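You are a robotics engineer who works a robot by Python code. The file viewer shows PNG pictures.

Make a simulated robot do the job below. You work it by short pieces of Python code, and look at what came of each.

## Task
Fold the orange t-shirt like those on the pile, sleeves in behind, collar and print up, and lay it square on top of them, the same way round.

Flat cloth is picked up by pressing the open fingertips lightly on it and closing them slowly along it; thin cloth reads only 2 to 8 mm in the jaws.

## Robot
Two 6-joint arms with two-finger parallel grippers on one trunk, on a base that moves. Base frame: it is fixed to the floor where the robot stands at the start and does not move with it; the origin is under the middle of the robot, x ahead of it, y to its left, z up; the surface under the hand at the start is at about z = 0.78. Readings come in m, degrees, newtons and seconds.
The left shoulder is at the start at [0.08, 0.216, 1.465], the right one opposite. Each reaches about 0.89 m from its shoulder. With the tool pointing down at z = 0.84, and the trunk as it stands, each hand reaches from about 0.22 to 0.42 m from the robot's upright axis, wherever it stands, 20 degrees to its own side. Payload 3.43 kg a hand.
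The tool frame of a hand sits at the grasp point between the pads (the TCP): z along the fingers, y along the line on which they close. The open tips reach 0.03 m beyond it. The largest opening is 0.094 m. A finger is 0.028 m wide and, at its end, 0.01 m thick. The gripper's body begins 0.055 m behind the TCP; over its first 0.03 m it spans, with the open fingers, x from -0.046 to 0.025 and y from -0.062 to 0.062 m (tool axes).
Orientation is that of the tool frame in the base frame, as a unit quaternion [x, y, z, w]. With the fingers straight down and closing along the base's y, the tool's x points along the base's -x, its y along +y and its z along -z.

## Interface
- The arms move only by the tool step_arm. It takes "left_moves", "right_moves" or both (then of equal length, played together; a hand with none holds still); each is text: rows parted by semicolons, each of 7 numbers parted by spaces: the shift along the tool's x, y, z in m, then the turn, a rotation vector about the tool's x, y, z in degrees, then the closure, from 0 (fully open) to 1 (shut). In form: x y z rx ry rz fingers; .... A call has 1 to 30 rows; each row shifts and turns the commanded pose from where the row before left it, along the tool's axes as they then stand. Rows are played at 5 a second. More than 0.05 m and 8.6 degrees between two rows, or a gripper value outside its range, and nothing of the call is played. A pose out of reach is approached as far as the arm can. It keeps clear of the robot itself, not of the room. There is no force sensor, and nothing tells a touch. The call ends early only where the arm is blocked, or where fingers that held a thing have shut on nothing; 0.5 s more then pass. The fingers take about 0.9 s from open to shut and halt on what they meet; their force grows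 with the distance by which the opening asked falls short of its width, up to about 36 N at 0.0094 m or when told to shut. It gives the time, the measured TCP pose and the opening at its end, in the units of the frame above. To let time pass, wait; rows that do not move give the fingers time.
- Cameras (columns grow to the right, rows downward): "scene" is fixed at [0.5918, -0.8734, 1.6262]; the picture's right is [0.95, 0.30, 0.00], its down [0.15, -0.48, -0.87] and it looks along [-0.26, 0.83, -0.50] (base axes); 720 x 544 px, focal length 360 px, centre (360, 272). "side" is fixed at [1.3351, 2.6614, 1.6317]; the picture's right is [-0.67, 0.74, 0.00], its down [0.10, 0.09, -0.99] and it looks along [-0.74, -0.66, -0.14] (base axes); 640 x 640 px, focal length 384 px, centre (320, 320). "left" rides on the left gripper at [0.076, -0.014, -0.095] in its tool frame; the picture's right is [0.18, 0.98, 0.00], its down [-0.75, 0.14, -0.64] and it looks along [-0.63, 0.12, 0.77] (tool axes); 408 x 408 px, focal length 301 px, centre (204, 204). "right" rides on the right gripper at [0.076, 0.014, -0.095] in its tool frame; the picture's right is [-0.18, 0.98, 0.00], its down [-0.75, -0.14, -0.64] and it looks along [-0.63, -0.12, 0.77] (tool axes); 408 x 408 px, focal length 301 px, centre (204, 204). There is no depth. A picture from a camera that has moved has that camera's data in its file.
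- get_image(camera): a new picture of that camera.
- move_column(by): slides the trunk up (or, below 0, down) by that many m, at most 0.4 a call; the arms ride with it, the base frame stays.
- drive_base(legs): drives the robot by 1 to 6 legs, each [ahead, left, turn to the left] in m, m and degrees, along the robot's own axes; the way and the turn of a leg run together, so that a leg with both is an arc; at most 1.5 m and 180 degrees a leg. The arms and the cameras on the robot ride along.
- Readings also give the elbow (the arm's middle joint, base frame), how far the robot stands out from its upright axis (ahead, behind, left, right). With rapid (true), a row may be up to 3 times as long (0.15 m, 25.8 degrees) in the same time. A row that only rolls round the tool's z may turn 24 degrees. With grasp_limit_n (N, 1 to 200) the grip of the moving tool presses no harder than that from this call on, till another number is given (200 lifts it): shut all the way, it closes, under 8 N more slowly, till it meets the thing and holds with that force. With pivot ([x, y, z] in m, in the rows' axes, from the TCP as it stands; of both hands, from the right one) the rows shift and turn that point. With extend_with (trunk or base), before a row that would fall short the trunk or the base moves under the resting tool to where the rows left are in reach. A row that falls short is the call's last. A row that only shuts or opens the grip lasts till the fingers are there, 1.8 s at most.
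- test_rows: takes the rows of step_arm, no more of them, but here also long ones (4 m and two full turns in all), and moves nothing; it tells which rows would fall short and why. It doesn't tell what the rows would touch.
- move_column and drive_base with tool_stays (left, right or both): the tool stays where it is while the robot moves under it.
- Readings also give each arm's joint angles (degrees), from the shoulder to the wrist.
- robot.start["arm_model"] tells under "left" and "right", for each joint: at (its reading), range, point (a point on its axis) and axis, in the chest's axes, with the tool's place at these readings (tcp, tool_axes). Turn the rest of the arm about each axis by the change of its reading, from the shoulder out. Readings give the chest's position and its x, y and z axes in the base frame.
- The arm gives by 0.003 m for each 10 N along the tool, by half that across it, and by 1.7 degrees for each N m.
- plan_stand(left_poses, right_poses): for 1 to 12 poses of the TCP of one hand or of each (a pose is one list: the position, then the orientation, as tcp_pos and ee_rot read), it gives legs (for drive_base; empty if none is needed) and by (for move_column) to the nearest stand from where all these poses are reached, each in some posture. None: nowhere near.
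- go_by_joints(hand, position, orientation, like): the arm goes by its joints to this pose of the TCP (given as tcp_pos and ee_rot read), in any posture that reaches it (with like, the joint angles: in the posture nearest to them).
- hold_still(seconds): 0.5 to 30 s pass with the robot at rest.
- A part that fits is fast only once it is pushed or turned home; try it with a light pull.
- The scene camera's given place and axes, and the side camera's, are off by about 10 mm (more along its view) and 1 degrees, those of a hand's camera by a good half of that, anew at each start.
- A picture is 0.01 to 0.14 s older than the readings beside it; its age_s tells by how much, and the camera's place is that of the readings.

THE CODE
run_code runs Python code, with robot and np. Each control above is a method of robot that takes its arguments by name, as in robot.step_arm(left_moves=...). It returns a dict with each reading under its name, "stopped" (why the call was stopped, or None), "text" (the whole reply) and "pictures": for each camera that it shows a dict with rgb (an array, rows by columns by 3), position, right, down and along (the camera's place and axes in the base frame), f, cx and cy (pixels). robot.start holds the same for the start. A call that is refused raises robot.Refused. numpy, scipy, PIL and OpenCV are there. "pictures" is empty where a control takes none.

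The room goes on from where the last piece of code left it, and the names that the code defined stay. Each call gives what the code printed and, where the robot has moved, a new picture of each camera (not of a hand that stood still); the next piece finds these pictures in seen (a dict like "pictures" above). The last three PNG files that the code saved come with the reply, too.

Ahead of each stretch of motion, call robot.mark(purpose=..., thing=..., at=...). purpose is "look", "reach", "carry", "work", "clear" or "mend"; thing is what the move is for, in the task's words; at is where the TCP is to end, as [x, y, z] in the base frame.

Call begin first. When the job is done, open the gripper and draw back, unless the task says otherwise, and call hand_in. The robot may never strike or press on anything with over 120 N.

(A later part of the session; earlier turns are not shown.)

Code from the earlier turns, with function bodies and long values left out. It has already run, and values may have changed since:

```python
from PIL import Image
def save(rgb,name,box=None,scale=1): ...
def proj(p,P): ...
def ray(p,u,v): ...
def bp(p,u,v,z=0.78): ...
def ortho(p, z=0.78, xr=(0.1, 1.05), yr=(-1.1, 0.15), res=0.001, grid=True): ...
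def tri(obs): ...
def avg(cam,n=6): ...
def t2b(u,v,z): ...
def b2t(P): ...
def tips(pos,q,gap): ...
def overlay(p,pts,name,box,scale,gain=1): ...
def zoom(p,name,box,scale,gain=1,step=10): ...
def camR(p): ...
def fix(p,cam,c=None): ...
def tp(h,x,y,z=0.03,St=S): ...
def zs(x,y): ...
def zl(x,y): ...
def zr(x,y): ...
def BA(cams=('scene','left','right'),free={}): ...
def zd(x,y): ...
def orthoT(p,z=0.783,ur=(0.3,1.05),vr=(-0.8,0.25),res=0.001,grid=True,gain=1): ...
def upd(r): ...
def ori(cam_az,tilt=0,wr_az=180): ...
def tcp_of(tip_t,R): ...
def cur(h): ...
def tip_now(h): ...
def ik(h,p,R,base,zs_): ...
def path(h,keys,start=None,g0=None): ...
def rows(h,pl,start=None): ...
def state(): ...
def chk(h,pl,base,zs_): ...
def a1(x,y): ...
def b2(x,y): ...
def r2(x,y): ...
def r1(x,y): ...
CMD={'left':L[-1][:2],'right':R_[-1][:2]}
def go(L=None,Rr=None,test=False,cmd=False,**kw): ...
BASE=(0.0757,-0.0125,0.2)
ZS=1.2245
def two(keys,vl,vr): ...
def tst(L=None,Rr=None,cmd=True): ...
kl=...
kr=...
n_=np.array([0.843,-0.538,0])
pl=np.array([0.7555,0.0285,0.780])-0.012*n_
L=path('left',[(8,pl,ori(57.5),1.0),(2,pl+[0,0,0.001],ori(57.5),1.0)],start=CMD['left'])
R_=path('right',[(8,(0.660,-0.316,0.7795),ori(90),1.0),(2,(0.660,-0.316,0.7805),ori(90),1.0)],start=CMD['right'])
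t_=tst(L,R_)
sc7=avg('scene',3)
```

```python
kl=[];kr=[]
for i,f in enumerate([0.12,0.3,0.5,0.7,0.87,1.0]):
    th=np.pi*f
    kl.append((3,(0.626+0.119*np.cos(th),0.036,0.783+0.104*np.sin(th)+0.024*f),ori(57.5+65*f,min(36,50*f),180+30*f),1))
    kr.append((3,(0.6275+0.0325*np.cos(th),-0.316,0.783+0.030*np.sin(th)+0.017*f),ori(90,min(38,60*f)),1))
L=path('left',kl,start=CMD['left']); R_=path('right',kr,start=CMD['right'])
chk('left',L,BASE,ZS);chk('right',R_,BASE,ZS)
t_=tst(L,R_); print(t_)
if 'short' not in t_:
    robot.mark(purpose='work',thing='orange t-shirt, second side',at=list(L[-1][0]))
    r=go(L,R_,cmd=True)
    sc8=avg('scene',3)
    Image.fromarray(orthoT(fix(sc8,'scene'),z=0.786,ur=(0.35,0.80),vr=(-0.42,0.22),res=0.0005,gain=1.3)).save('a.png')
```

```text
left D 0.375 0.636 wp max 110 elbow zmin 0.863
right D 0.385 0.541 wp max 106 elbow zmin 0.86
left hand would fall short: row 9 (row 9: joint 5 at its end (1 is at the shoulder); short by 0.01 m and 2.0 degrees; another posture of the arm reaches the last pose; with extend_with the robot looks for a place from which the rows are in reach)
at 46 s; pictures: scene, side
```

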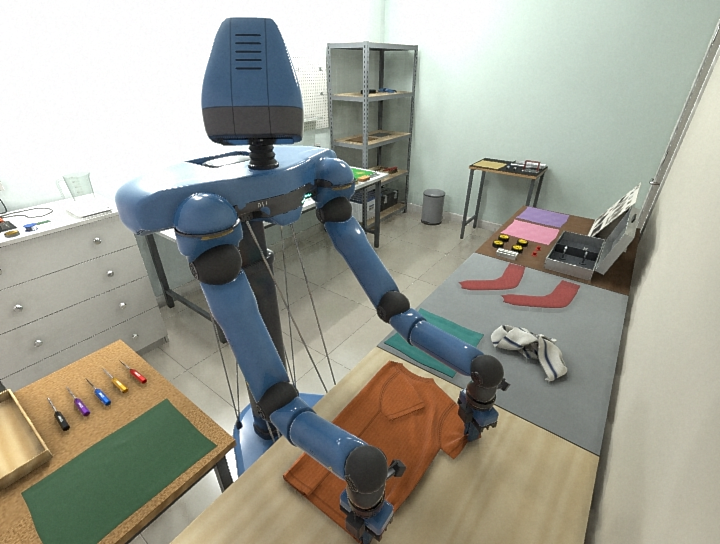

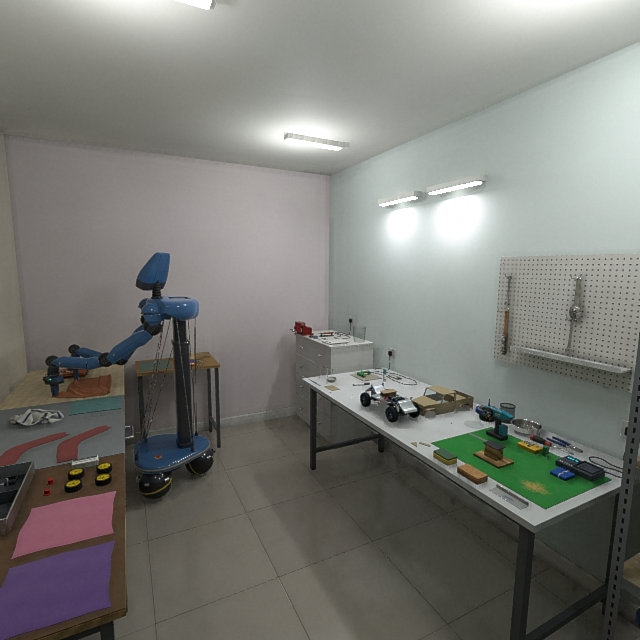

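```python
kl=[];kr=[]
for i,f in enumerate([0.12,0.3,0.5,0.7,0.87,1.0]):
    th=np.pi*f
    kl.append((3,(0.626+0.119*np.cos(th),0.036,0.783+0.104*np.sin(th)+0.024*f),ori(57.5+65*f,min(40,72*f),180+25*f),1))
    kr.append((3,(0.6275+0.0325*np.cos(th),-0.316,0.783+0.030*np.sin(th)+0.017*f),ori(90,min(40,65*f)),1))
L=path('left',kl,start=CMD['left']); R_=path('right',kr,start=CMD['right'])
chk('left',L,BASE,ZS);chk('right',R_,BASE,ZS)
t_=tst(L,R_); print(t_)
if 'short' not in t_:
    robot.mark(purpose='work',thing='orange t-shirt, second side',at=list(L[-1][0]))
    r=go(L,R_,cmd=True)
    sc8=avg('scene',3)
    Image.fromarray(orthoT(fix(sc8,'scene'),z=0.786,ur=(0.35,0.80),vr=(-0.42,0.22),res=0.0005,gain=1.3)).save('a.png')
```

```text
left D 0.367 0.632 wp max 101 elbow zmin 0.861
right D 0.383 0.54 wp max 106 elbow zmin 0.86
every row is in reach
left 18 rows, max step 0.0280 m 6.4 deg
right 18 rows, max step 0.0091 m 4.3 deg
left tip [0.5066 0.036  0.8058] z [ 0.58  0.27 -0.76] x [-0.51  0.86 -0.08] gap 0.0033 [-47.2, -1.9, 0.0, 121.5, -38.7, -101.8, -25.0] elbow [0.168 0.187 0.861]
right tip [ 0.595  -0.3158  0.7994] z [ 0.65 -0.   -0.76] x [0. 1. 0.] gap 0.0024 [17.5, -4.8, 0.0, 123.3, 11.2, -79.8, 74.8] elbow [ 0.16  -0.228  0.86 ]
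base [ 0.0757 -0.0125] 0.1999999999999993 chest [0.0641, -0.0358, 1.2244] out [0.53, 0.41, 0.36, 0.37] stopped None t 50.4
at 51 s; pictures: scene, right, left, side, a.png
```

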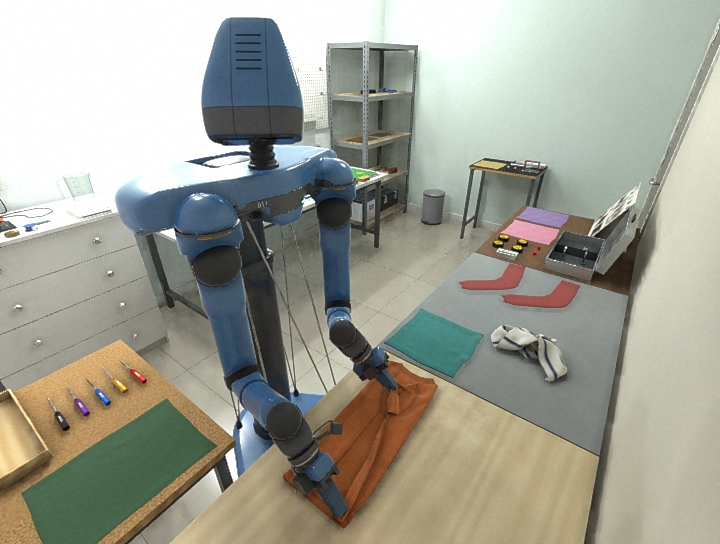

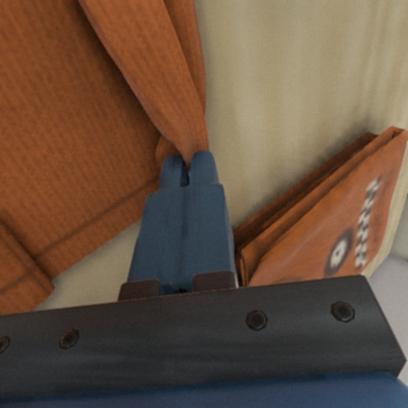

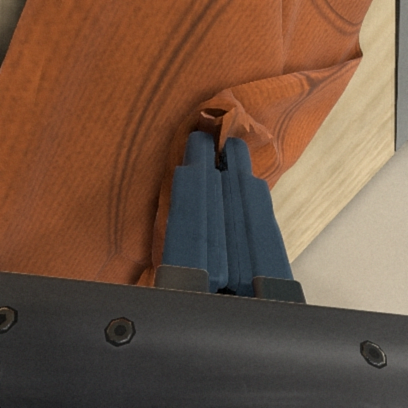

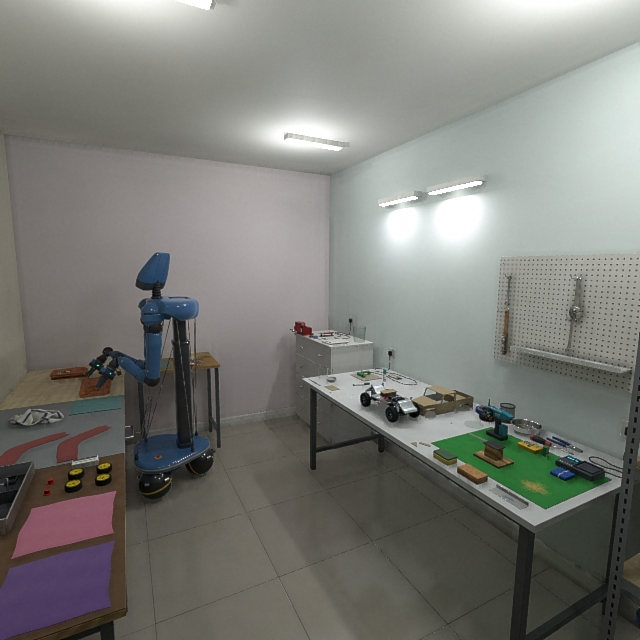

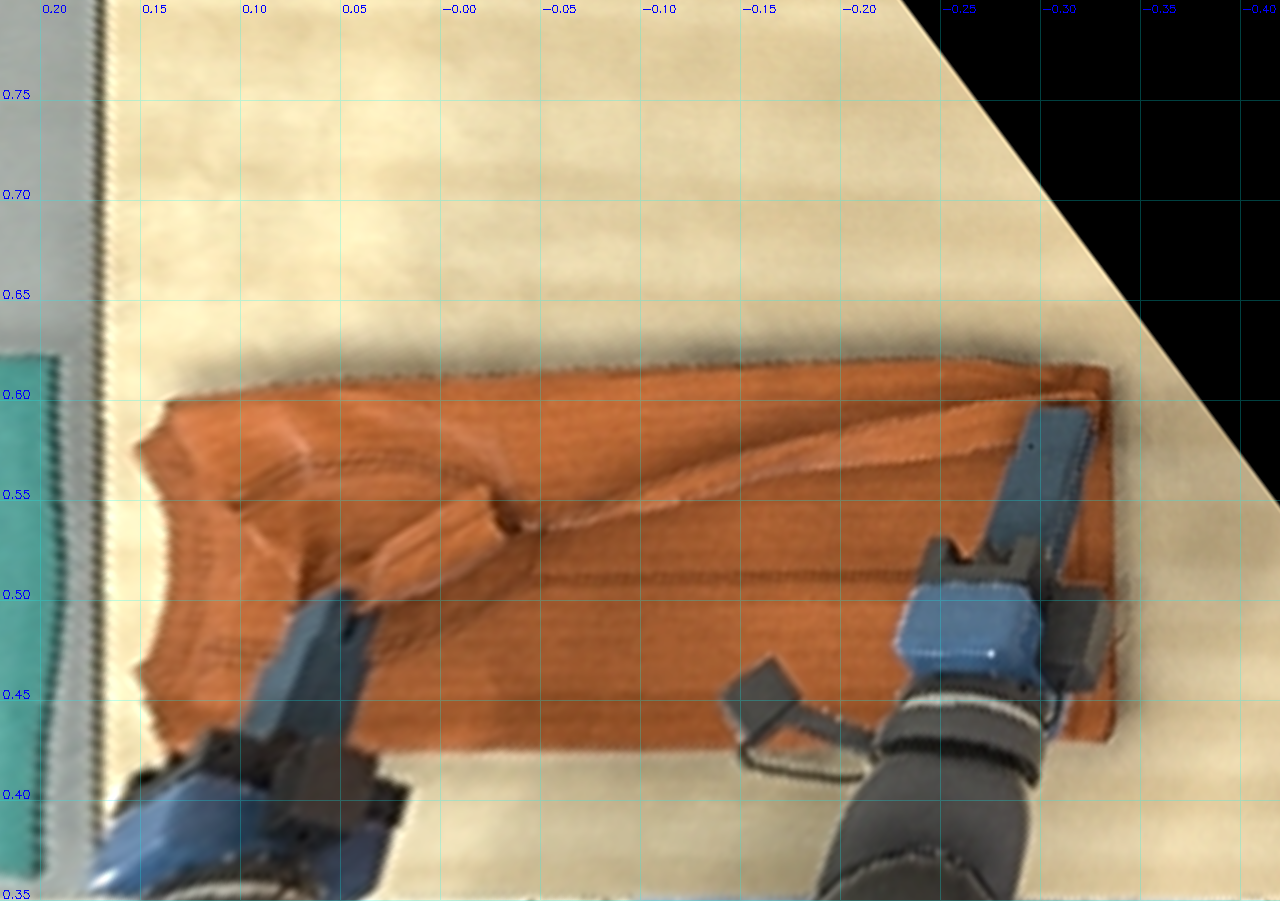

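```python
lc8=avg('left',2); rc8=avg('right',2)
zoom(sc8,'a.png',(270,345,460,540),6,1.5,20)
zoom(lc8,'b.png',(100,0,408,300),3.5,1.6,20)
zoom(rc8,'c.png',(0,0,300,300),3.5,1.6,20)
```

```text
at 51 s; pictures: a.png, b.png, c.png
```

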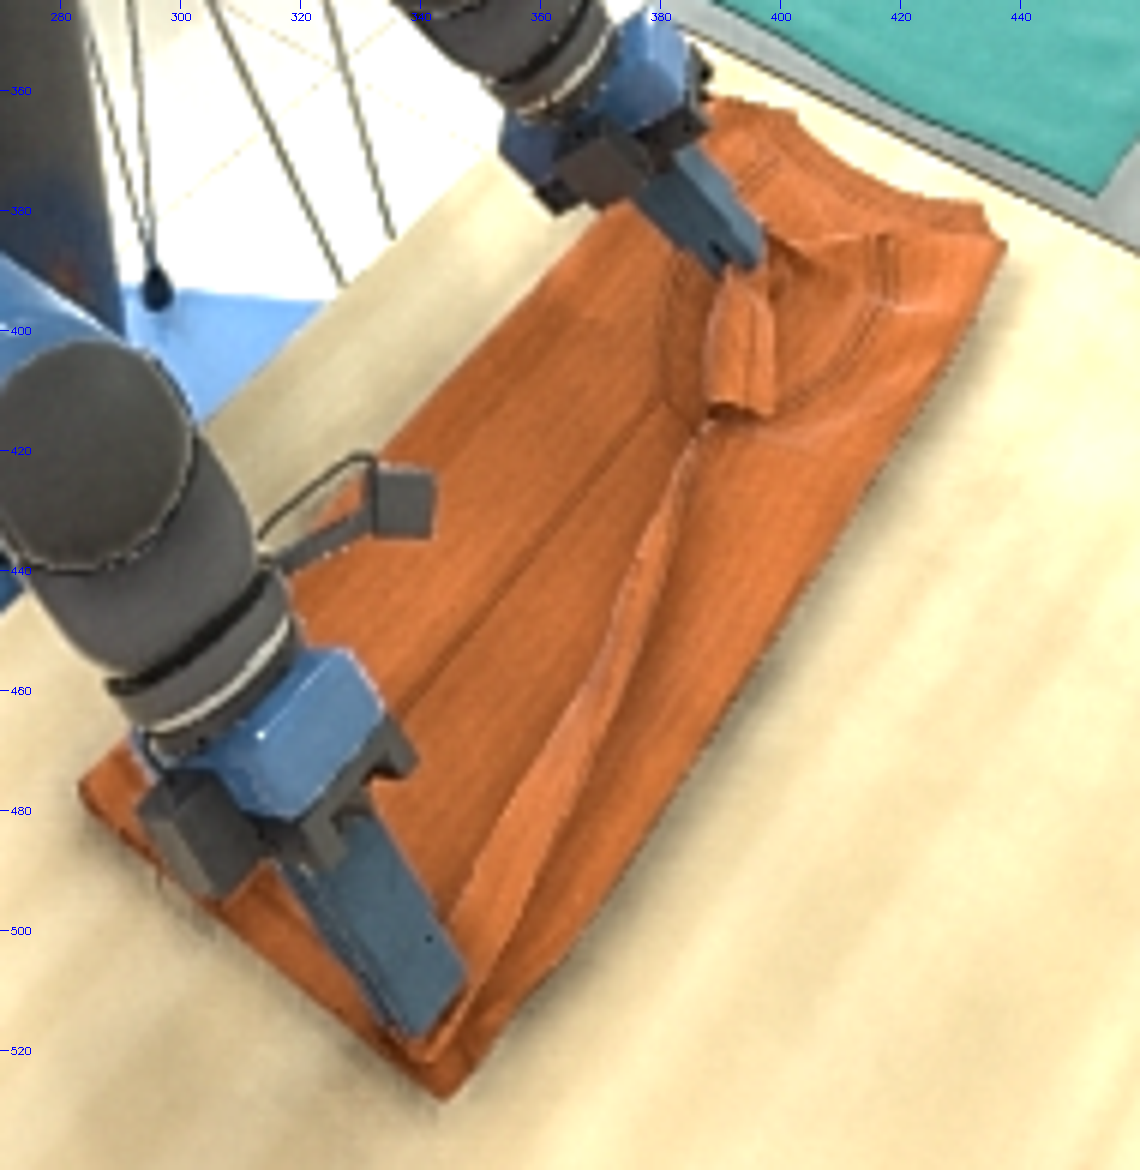

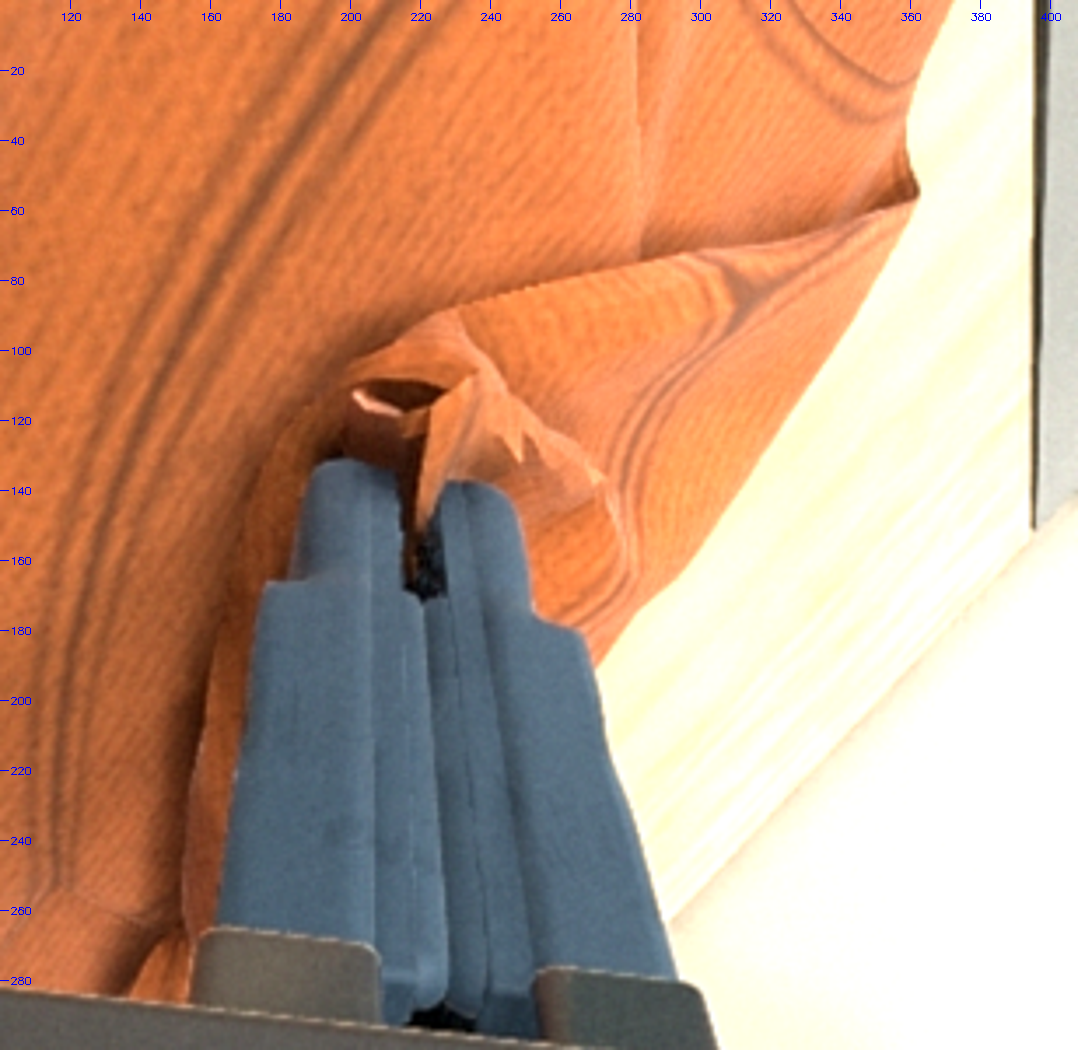

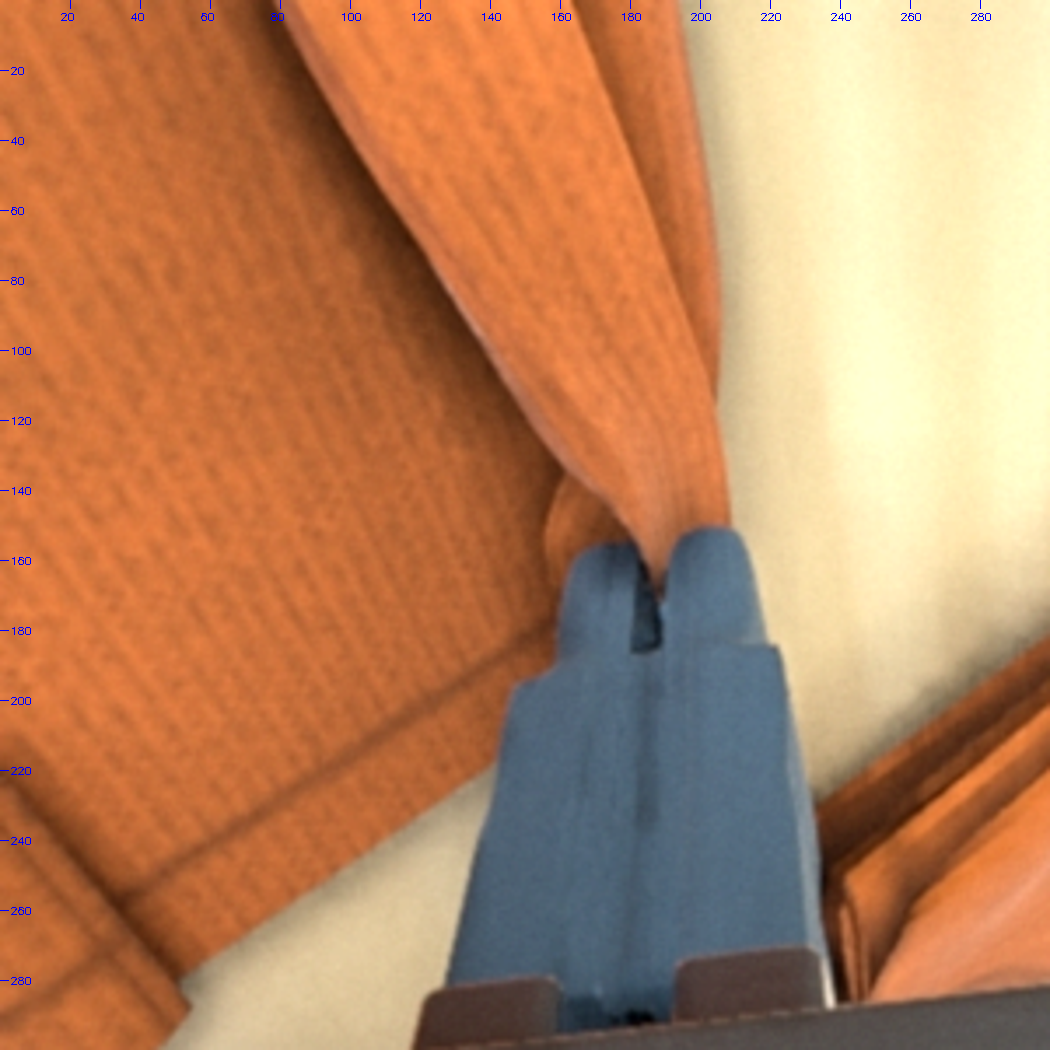

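```python
oL=ori(122.5,40,205); oR=ori(90,40)
kl=[(3,(0.503,0.034,0.810),oL,0.75),(2,(0.497,0.031,0.811),oL,0.75),(5,(0.452,0.010,0.815),ori(122.5,36,205),0.72),(3,(0.445,0.0,0.845),ori(125,32,200),0.62)]
kr=[(3,(0.590,-0.316,0.802),oR,0.75),(2,(0.583,-0.316,0.803),oR,0.75),(5,(0.535,-0.316,0.807),ori(90,38),0.72),(3,(0.525,-0.316,0.845),ori(90,34),0.62)]
L=path('left',kl,start=CMD['left']); R_=path('right',kr,start=CMD['right'])
chk('left',L,BASE,ZS);chk('right',R_,BASE,ZS)
t_=tst(L,R_); print(t_)
if 'short' not in t_:
    robot.mark(purpose='clear',thing='orange t-shirt, second side',at=list(L[-1][0]))
    r=go(L,R_,cmd=True)
    sc9=avg('scene',3)
    Image.fromarray(orthoT(fix(sc9,'scene'),z=0.786,ur=(0.35,0.80),vr=(-0.42,0.22),res=0.0005,gain=1.3)).save('a.png')
    zoom(sc9,'b.png',(270,345,460,540),6,1.5,20)
```

```text
left D 0.351 0.394 wp max 112 elbow zmin 0.861
right D 0.313 0.386 wp max 92 elbow zmin 0.86
left hand would fall short: row 13 (row 13: joint 5 at its end (1 is at the shoulder); short by 0.008 m and 1.0 degrees; the last pose is in reach with the trunk moved by 0.05 m; with extend_with the robot looks for a place from which the rows are in reach)
at 51 s; pictures: scene, side
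```

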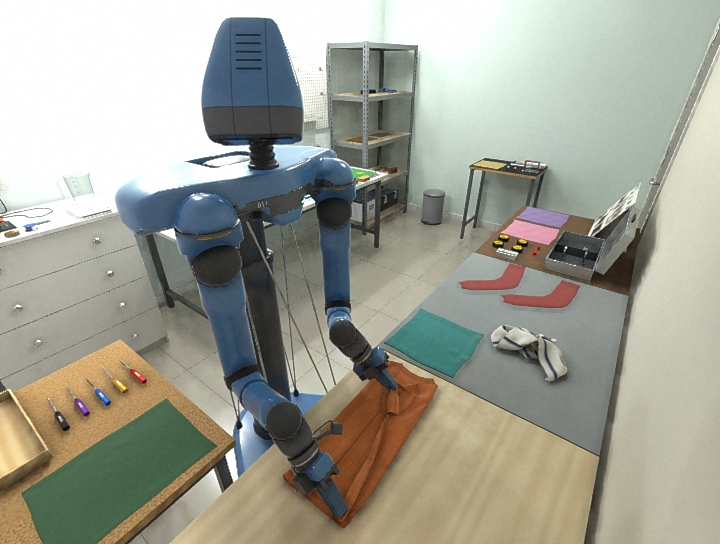

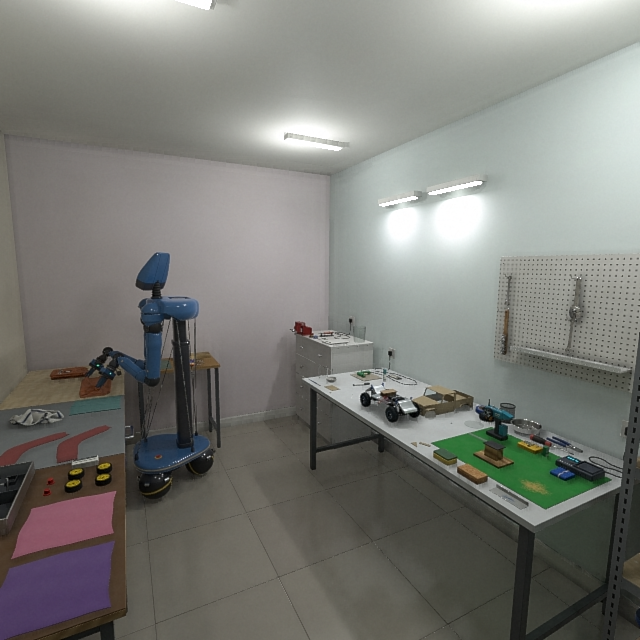

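```python
kl=[(1,(0.507,0.036,0.808),oL,0.75),(2,(0.500,0.033,0.811),oL,0.75),(5,(0.452,0.010,0.815),ori(122.5,38,195),0.75),(3,(0.445,0.0,0.845),ori(125,38,178),0.75)]
kr=[(1,(0.595,-0.316,0.801),oR,0.75),(2,(0.587,-0.316,0.803),oR,0.75),(5,(0.535,-0.316,0.807),ori(90,38),0.75),(3,(0.525,-0.316,0.845),ori(90,34),0.75)]
L=path('left',kl,start=CMD['left']); R_=path('right',kr,start=CMD['right'])
t_=tst(L,R_); print(t_)
if 'short' not in t_:
    robot.mark(purpose='clear',thing='orange t-shirt, second side',at=list(L[-1][0]))
    r=go(L,R_,cmd=True)
    sc9=avg('scene',3)
    Image.fromarray(orthoT(fix(sc9,'scene'),z=0.786,ur=(0.35,0.80),vr=(-0.42,0.22),res=0.0005,gain=1.3)).save('a.png')
    zoom(sc9,'b.png',(270,345,460,540),6,1.5,20)
```

```text
every row is in reach
left 11 rows, max step 0.0134 m 4.0 deg
right 11 rows, max step 0.0175 m 1.3 deg
left tip [0.445  0.0004 0.8444] z [ 0.62 -0.02 -0.79] x [-0.45  0.82 -0.37] gap 0.0234 [-53.8, -9.3, 0.0, 137.8, -29.7, -101.0, -14.5] elbow [0.139 0.223 0.861]
right tip [ 0.5252 -0.315   0.844 ] z [ 0.56 -0.   -0.83] x [ 0.  1. -0.] gap 0.0234 [20.6, -7.3, 0.0, 137.9, 11.3, -98.0, 74.6] elbow [ 0.145 -0.223  0.86 ]
base [ 0.0757 -0.0125] 0.1999999999999993 chest [0.0641, -0.0358, 1.2244] out [0.47, 0.41, 0.36, 0.37] stopped None t 53.9
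at 54 s; pictures: scene, right, left, side, a.png, b.png
```

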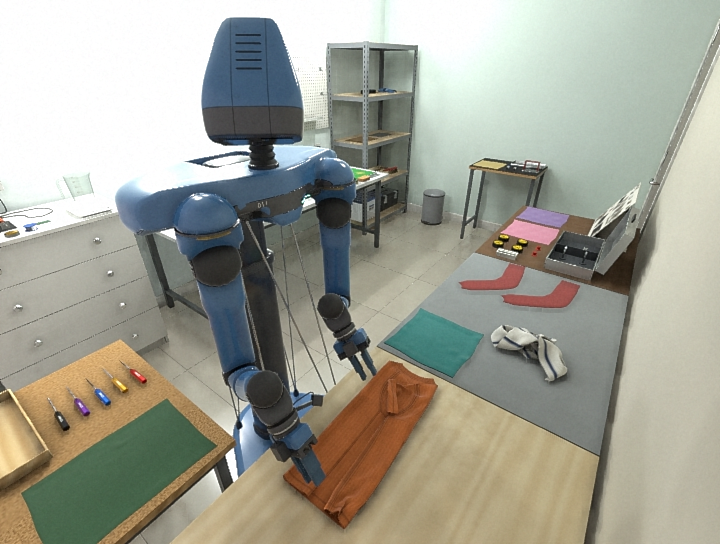

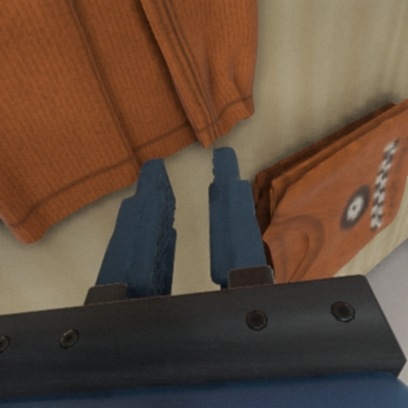

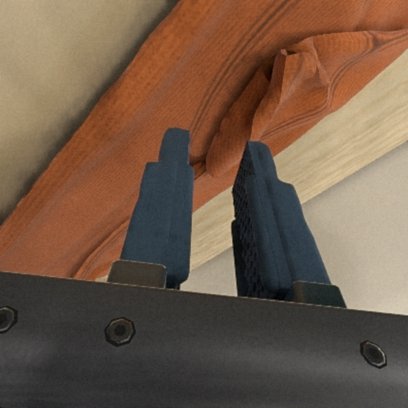

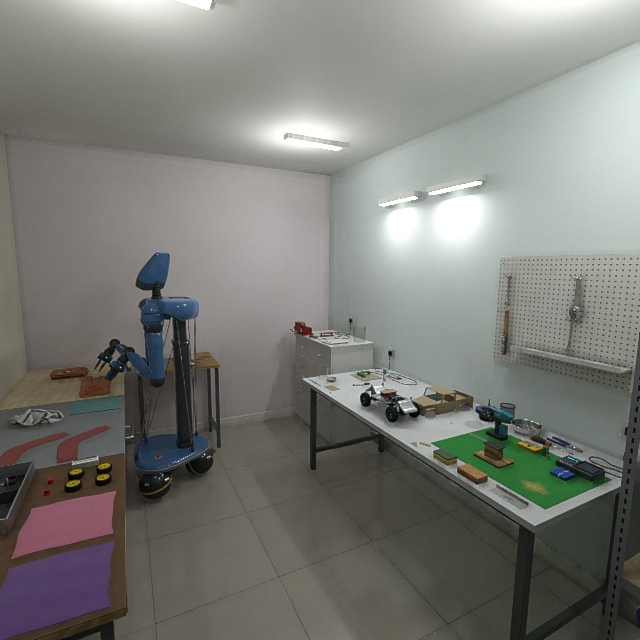

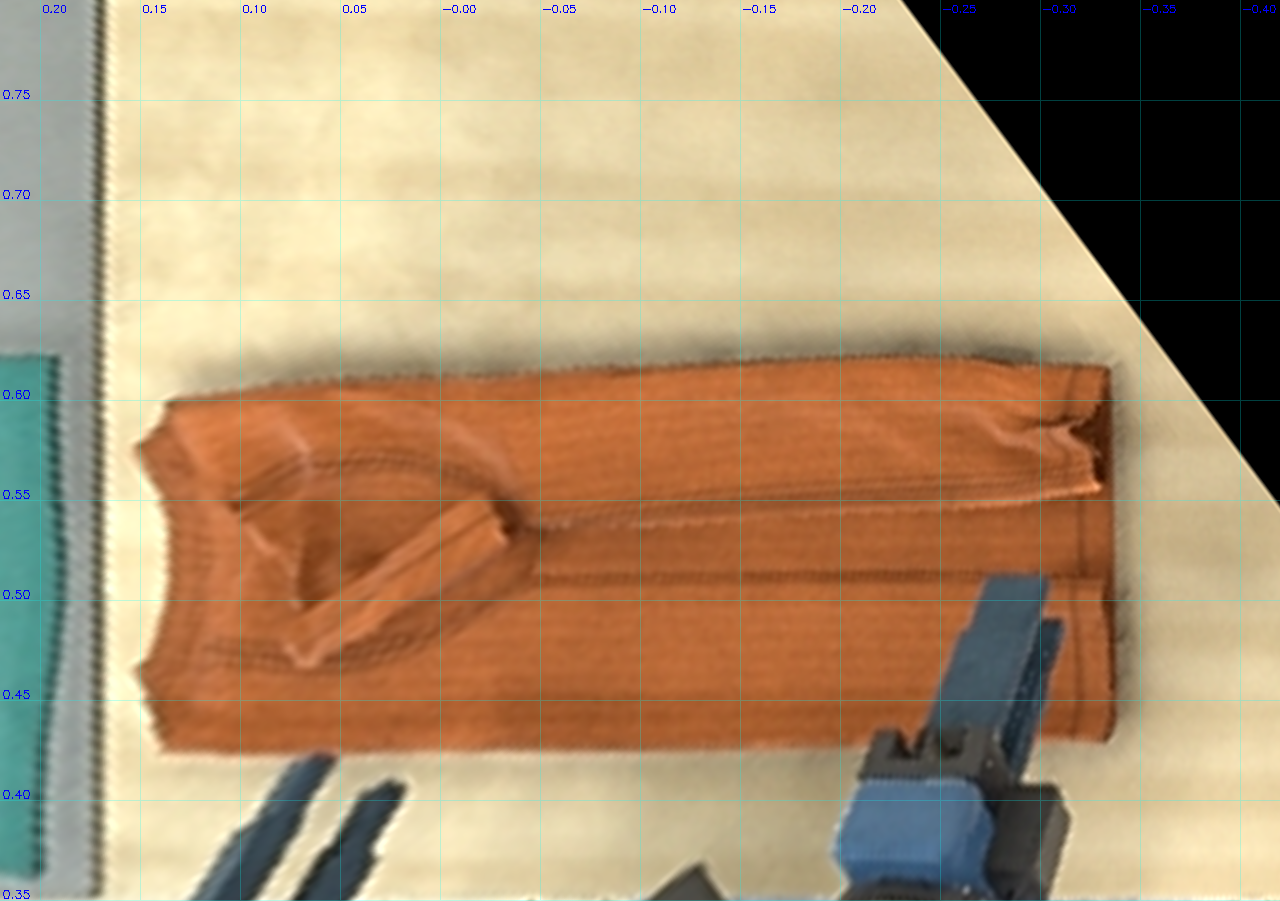

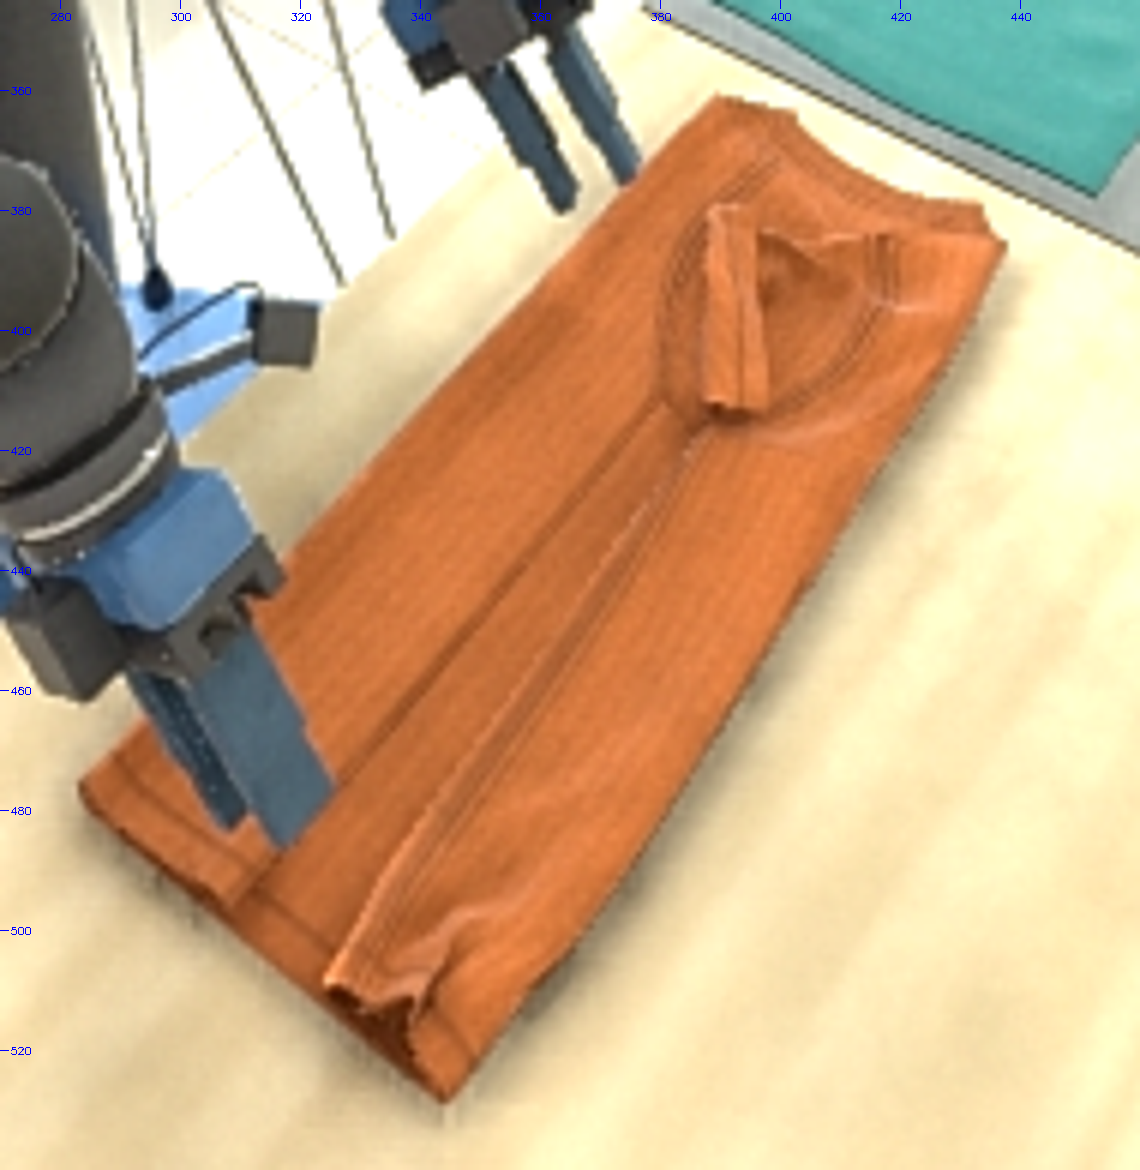

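```python
lc9=avg('left',3); rc9=avg('right',3); sd9=avg('side',4)
zoom(lc9,'a.png',(180,0,408,200),5.5,1.7,10)
zoom(sc9,'b.png',(370,360,440,430),15,1.5,10)
zoom(sd9,'c.png',(60,360,130,405),16,2.2,10)
```

```text
at 54 s; pictures: a.png, b.png, c.png
```

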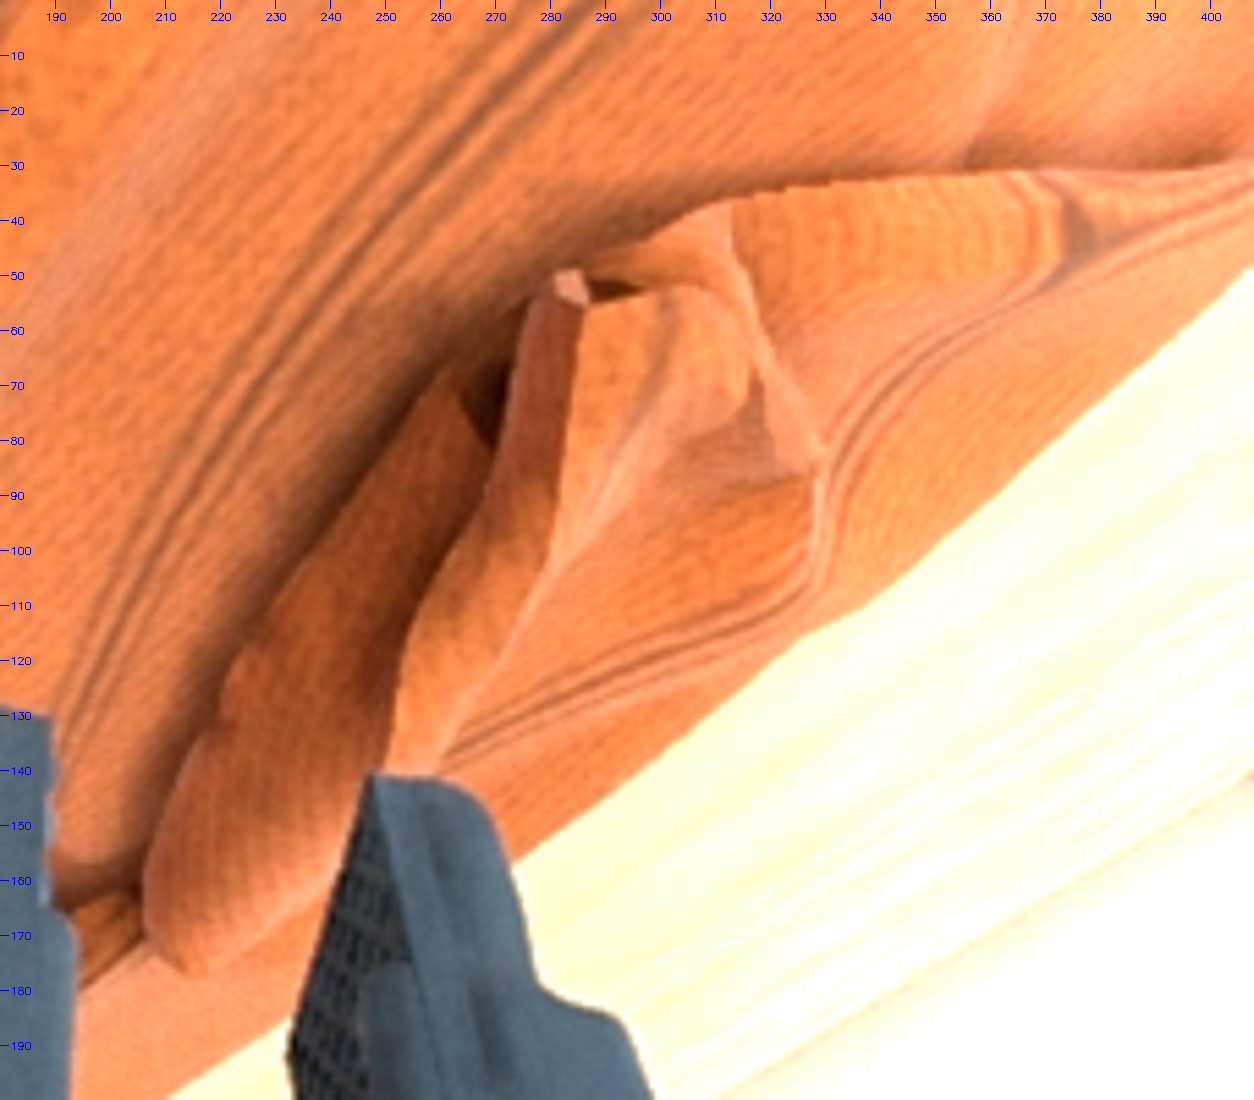

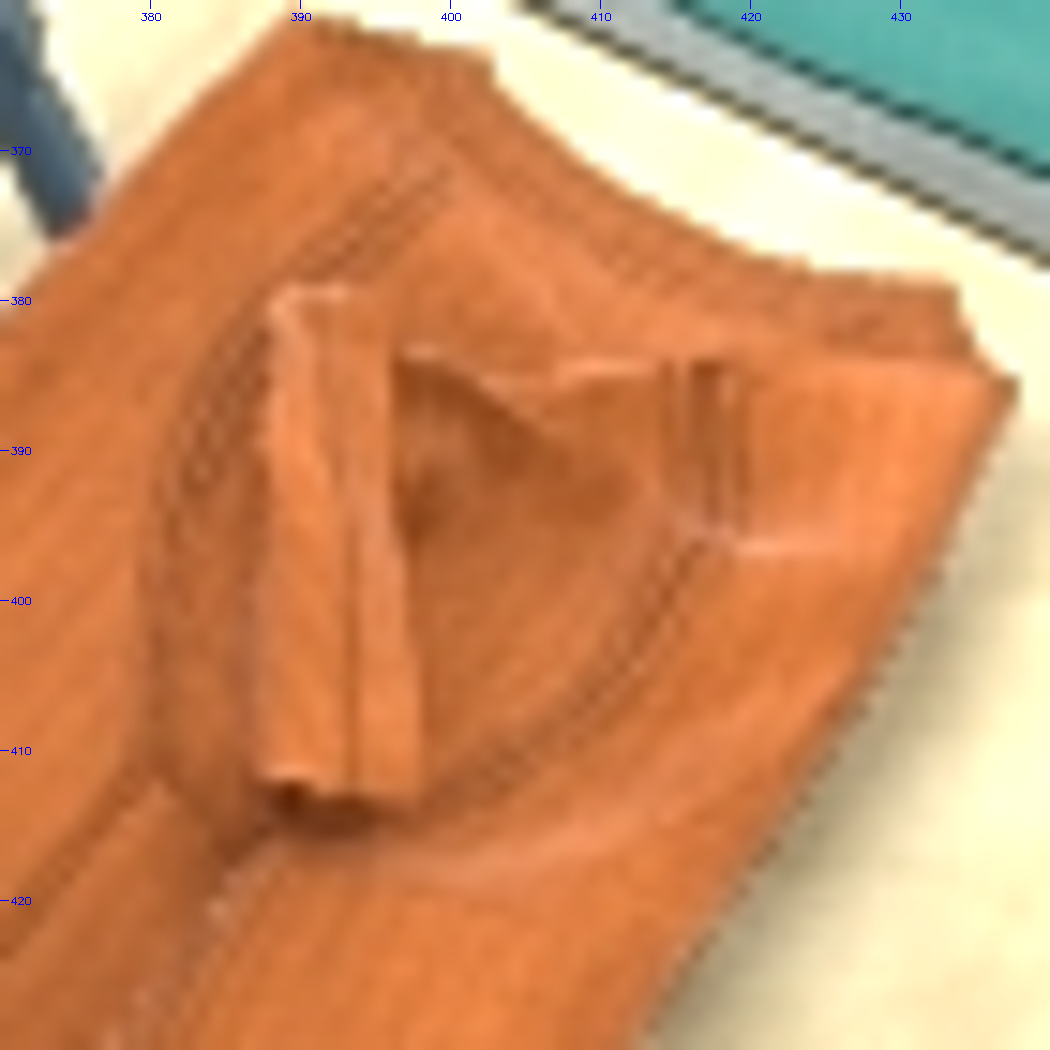

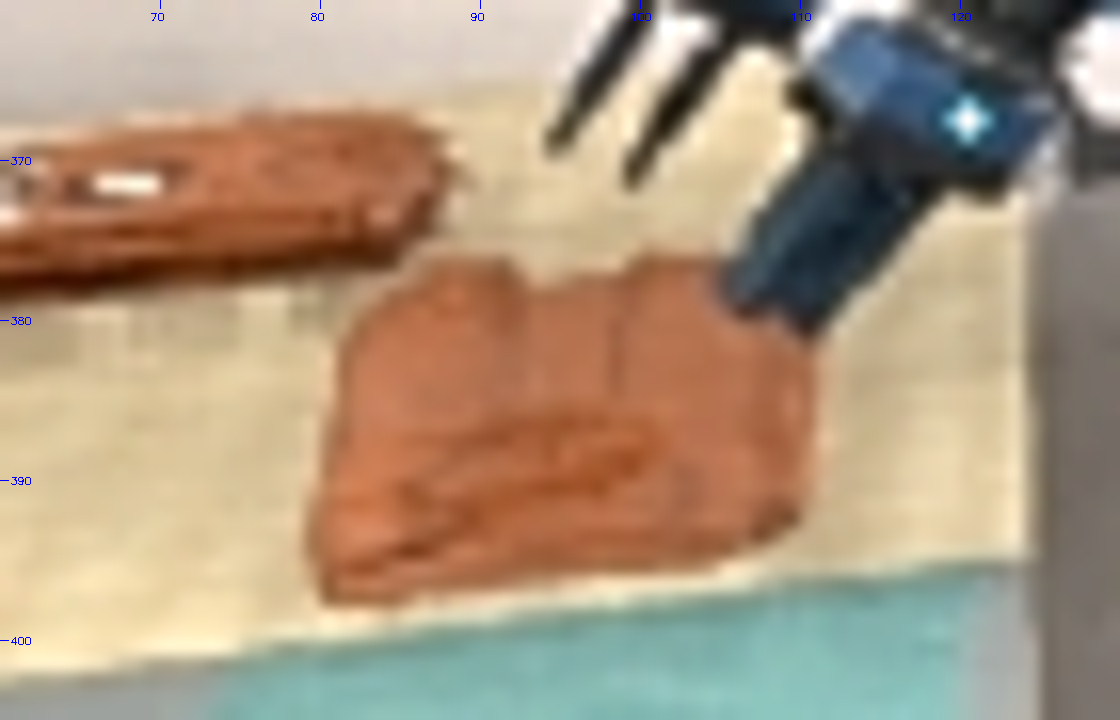

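```python
s9=fix(sc9,'scene'); l9=fix(lc9,'left'); r9=fix(rc9,'right'); d9=fix(sd9,'side')
for n,a,b in [('ridge top end',(388.5,380),(283,51)),('stitch end',(393.5,379.5),(302,53)),('lower end crease',(387.5,411.5),(210,175)),('shoulder seam',(416.5,384),(374,34)),('kink',(417.5,396.3),(329,103)),('edge kink',(396.5,383.5),(317,66))]:
    X,e=tri([(s9,*a),(l9,*b)]); print(n,b2t(X),e)
for n,a,b in [('hem near corner',(283,477),(27,243)),('hem far corner',(344,528.5),(253,113)),('flap2 corner',(324,509.5),(204,148)),('flap1 corner',(308.5,496),(140,172))]:
    X,e=tri([(s9,*a),(r9,*b)]); print(n,b2t(X),e)
Image.fromarray(orthoT(r9,z=0.787,ur=(0.40,0.66),vr=(-0.40,-0.2),res=0.0003,gain=1.5)).save('a.png')
zoom(rc9,'b.png',(0,0,408,280),3,1.7,20)
```

```text
ridge top end [0.476  0.0499 0.8043] [array([-0.3,  0.3]), array([ 2.6, -0.3])]
stitch end [0.4879 0.0576 0.8061] [array([-0.6,  0.6]), array([ 5.1, -0.5])]
lower end crease [ 0.5359 -0.0467  0.8052] [array([-0.1,  0.1]), array([ 0.5, -0.1])]
shoulder seam [0.5471 0.097  0.7931] [array([-0.1,  0.1]), array([ 0.9, -0.1])]
kink [0.5749 0.0529 0.8008] [array([ 0.1, -0.1]), array([-0.7,  0. ])]
edge kink [0.5035 0.0562 0.8059] [array([ 0.6, -0.7]), array([-4.9,  0.5])]
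hem near corner [ 0.4364 -0.3374  0.7929] [array([0.4, 0.3]), array([-1.4,  1.7])]
hem far corner [ 0.6154 -0.3325  0.7845] [array([ 0.4, -0.1]), array([-0.5,  1.1])]
flap2 corner [ 0.5609 -0.3336  0.7952] [array([ 0.4, -0. ]), array([-0.5,  1.1])]
flap1 corner [ 0.5132 -0.3312  0.7903] [array([0.7, 0.1]), array([-1.2,  2.3])]
at 54 s; pictures: a.png, b.png
```

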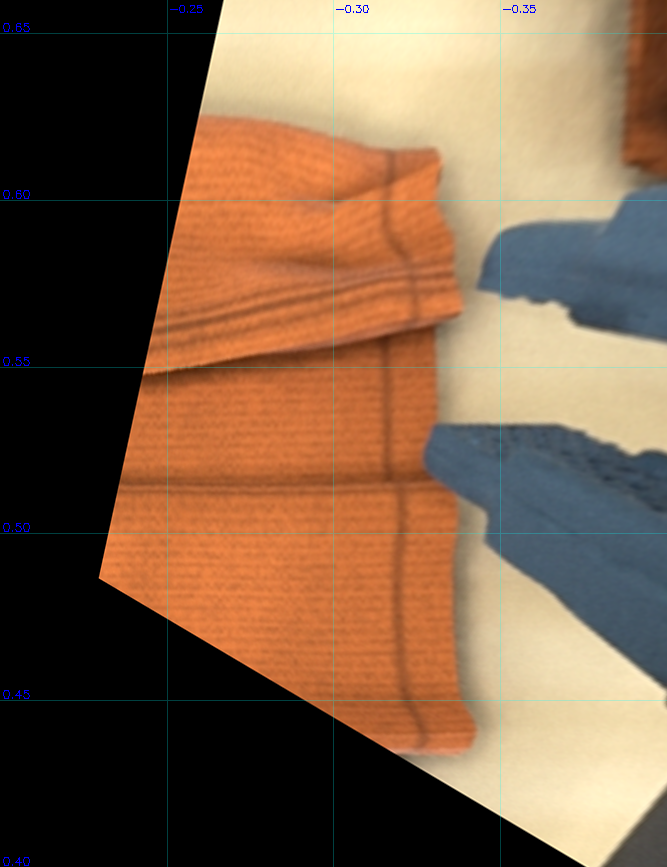

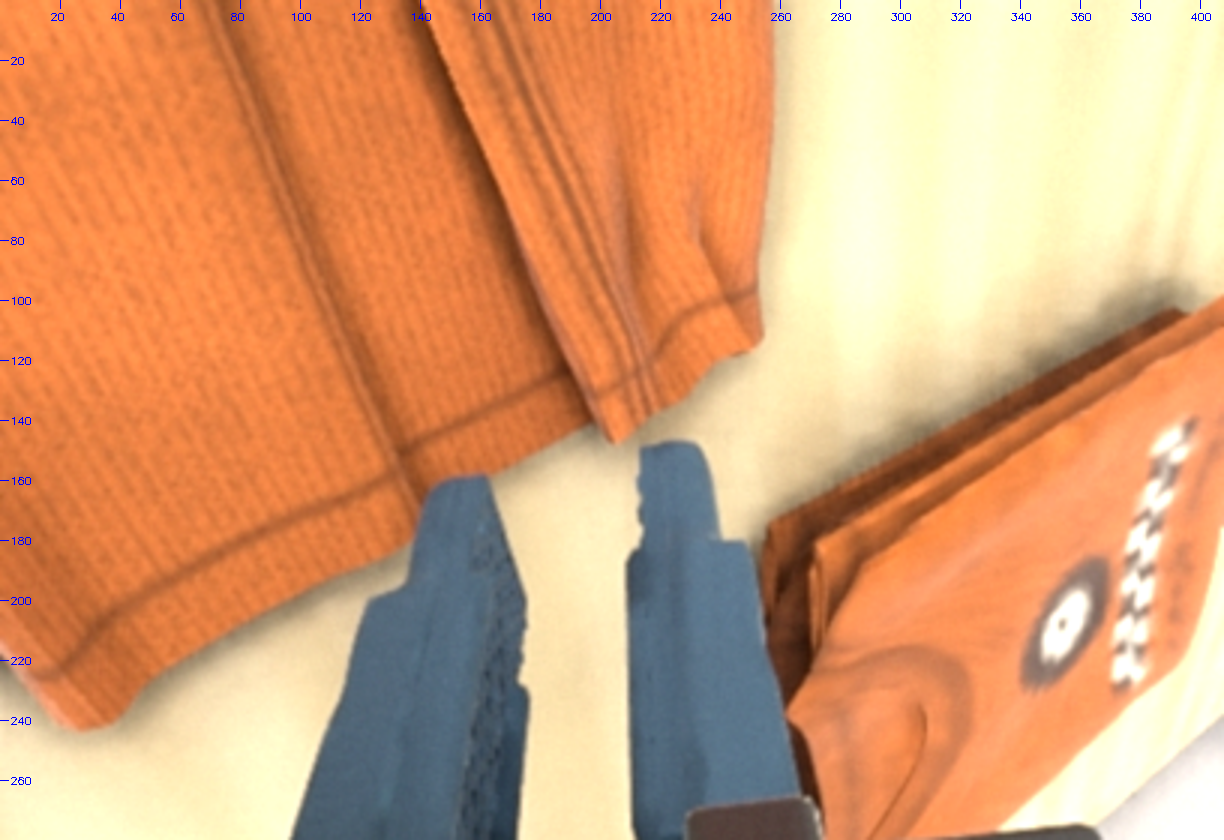

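```python
def spheres(h,p,R,base,zs_,g=0.04):
    k=ik(h,p,R,base,zs_); a=np.radians(base[2]); f=np.array([np.cos(a),np.sin(a),0]); l=np.array([-np.sin(a),np.cos(a),0])
    sh=np.array([base[0],base[1],zs_])+0.08*f+(0.2156 if h=='left' else -0.2156)*l
    S_=[]
    for t in np.linspace(0,1,10): S_.append([*(sh+(k['E']-sh)*t),0.05]); S_.append([*(k['E']+(k['W']-k['E'])*t),0.044])
    loc=[(0,0,-s,0.038) for s in(0.18,0.155,0.13)]
    loc+=[(0,y,-s,0.026) for y in(-0.038,0,0.038) for s in(0.075,0.095)]
    loc+=[(-0.028,0,-s,0.022) for s in(0.07,0.095)]
    cy=-0.014 if h=='left' else 0.014
    loc+=[(0.082,cy,-0.103,0.022),(0.06,cy,-0.125,0.016),(0.085,cy,-0.135,0.012)]
    loc+=[(0,y*(g/2+0.008),z,0.014) for y in(-1,1) for z in(0.016,-0.005,-0.03)]
    for x,y,z,r in loc: S_.append([*b2t(p+R.apply([x,y,z])),r])
    return np.array(S_),k
def clear(pl,Rl,pr,Rr,base,zs_):
    A,ka=spheres('left',pl,Rl,base,zs_); B,kb=spheres('right',pr,Rr,base,zs_)
    d=np.linalg.norm(A[:,None,:3]-B[None,:,:3],axis=-1)-A[:,None,3]-B[None,:,3]
    i,j=np.unravel_index(d.argmin(),d.shape)
    return d.min(),i,j,ka,kb
def show(n,tl,ol,tr,or_,base,zs_):
    d,i,j,ka,kb=clear(tcp_of(tl,ol),ol,tcp_of(tr,or_),or_,base,zs_)
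    print(f"{n:10s} clear {d:.3f} ({i},{j})  L D {ka['D']} wp {ka['wp']} Ez {ka['E'][2]} | R D {kb['D']} wp {kb['wp']} Ez {kb['E'][2]}")
def ori2(az,tv,tu):
    """lean tv toward +v, tu toward -u"""
    d=np.array([-np.tan(np.radians(tu)),np.tan(np.radians(tv))]); 
    return ori(az,np.degrees(np.arctan(np.linalg.norm(d))),np.degrees(np.arctan2(d[1],d[0])))
for zs_ in(1.29,1.32):
    print(zs_)
    show('Lpinch',(0.46,-0.315,0.783),ori2(180,0,10),(0.53,-0.53,0.85),ori2(160,0,15),BASE,zs_)
    show('Rpinch',(0.46,-0.305,0.795),ori2(180,50,0),(0.592,-0.315,0.783),ori2(180,0,0),BASE,zs_)
    show('Rpinch',(0.46,-0.305,0.795),ori2(180,55,-10),(0.592,-0.315,0.783),ori2(180,0,0),BASE,zs_)
    show('rise',(0.46,-0.25,0.86),ori2(180,55,20),(0.592,-0.25,0.86),ori2(180,0,10),BASE,zs_)
    show('apex',(0.46,-0.10,0.90),ori2(180,55,35),(0.592,-0.10,0.90),ori2(180,0,15),BASE,zs_)
    show('down',(0.46,0.05,0.86),ori2(180,40,35),(0.592,0.05,0.86),ori2(180,10,10),BASE,zs_)
    show('end',(0.46,0.10,0.81),ori2(180,20,25),(0.592,0.10,0.81),ori2(180,15,0),BASE,zs_)
    show('pinch4',(0.447,0.11,0.79),ori2(180,0,22),(0.585,0.11,0.79),ori2(180,0,0),BASE,zs_)
# does test_rows see the other arm?
L=path('left',[(12,(0.525,-0.29,0.845),ori(90,34),0.75)],start=CMD['left'])
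print(tst(L,None))
```

```text
1.29
Lpinch     clear 0.023 (33,5)  L D 0.644 wp 81 Ez 1.038 | R D 0.484 wp 102 Ez 0.954
Rpinch     clear 0.027 (24,9)  L D 0.565 wp 55 Ez 0.949 | R D 0.521 wp 102 Ez 0.95
Rpinch     clear 0.029 (23,31)  L D 0.582 wp 58 Ez 0.953 | R D 0.521 wp 102 Ez 0.95
rise       clear 0.019 (23,9)  L D 0.474 wp 53 Ez 0.93 | R D 0.442 wp 108 Ez 0.943
apex       clear 0.032 (23,31)  L D 0.365 wp 59 Ez 0.93 | R D 0.428 wp 109 Ez 0.95
down       clear 0.022 (29,31)  L D 0.334 wp 69 Ez 0.945 | R D 0.546 wp 106 Ez 0.988
end        clear 0.028 (29,31)  L D 0.35 wp 77 Ez 0.939 | R D 0.636 wp 100 Ez 1.039
pinch4     clear 0.031 (29,31)  L D 0.36 wp 83 Ez 0.936 | R D 0.607 wp 94 Ez 1.005
1.32
Lpinch     clear 0.033 (19,7)  L D 0.657 wp 75 Ez 1.073 | R D 0.498 wp 97 Ez 0.98
Rpinch     clear 0.028 (23,31)  L D 0.584 wp 51 Ez 0.98 | R D 0.537 wp 97 Ez 0.978
Rpinch     clear 0.029 (23,31)  L D 0.601 wp 54 Ez 0.984 | R D 0.537 wp 97 Ez 0.978
rise       clear 0.029 (23,31)  L D 0.494 wp 49 Ez 0.959 | R D 0.457 wp 102 Ez 0.97
apex       clear 0.032 (23,31)  L D 0.387 wp 54 Ez 0.961 | R D 0.44 wp 104 Ez 0.974
down       clear 0.022 (29,31)  L D 0.359 wp 64 Ez 0.977 | R D 0.558 wp 102 Ez 1.013
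end        clear 0.028 (29,31)  L D 0.374 wp 71 Ez 0.971 | R D 0.649 wp 94 Ez 1.071
pinch4     clear 0.031 (29,31)  L D 0.384 wp 77 Ez 0.968 | R D 0.62 wp 88 Ez 1.034
left hand would fall short: row 3, 4, 5, 6, 7, 8, 9, 10, 11, 12 (row 3: the arm would meet the robot's body; short by 0.007 m and 1.0 degrees; no clear posture reaches the last pose from here; it does with the base -0.071 m ahead and -0.071 to the left and the trunk moved by -0.15; with extend_with the robot looks for a place from which the rows are in reach)
at 54 s; pictures: scene, side
```

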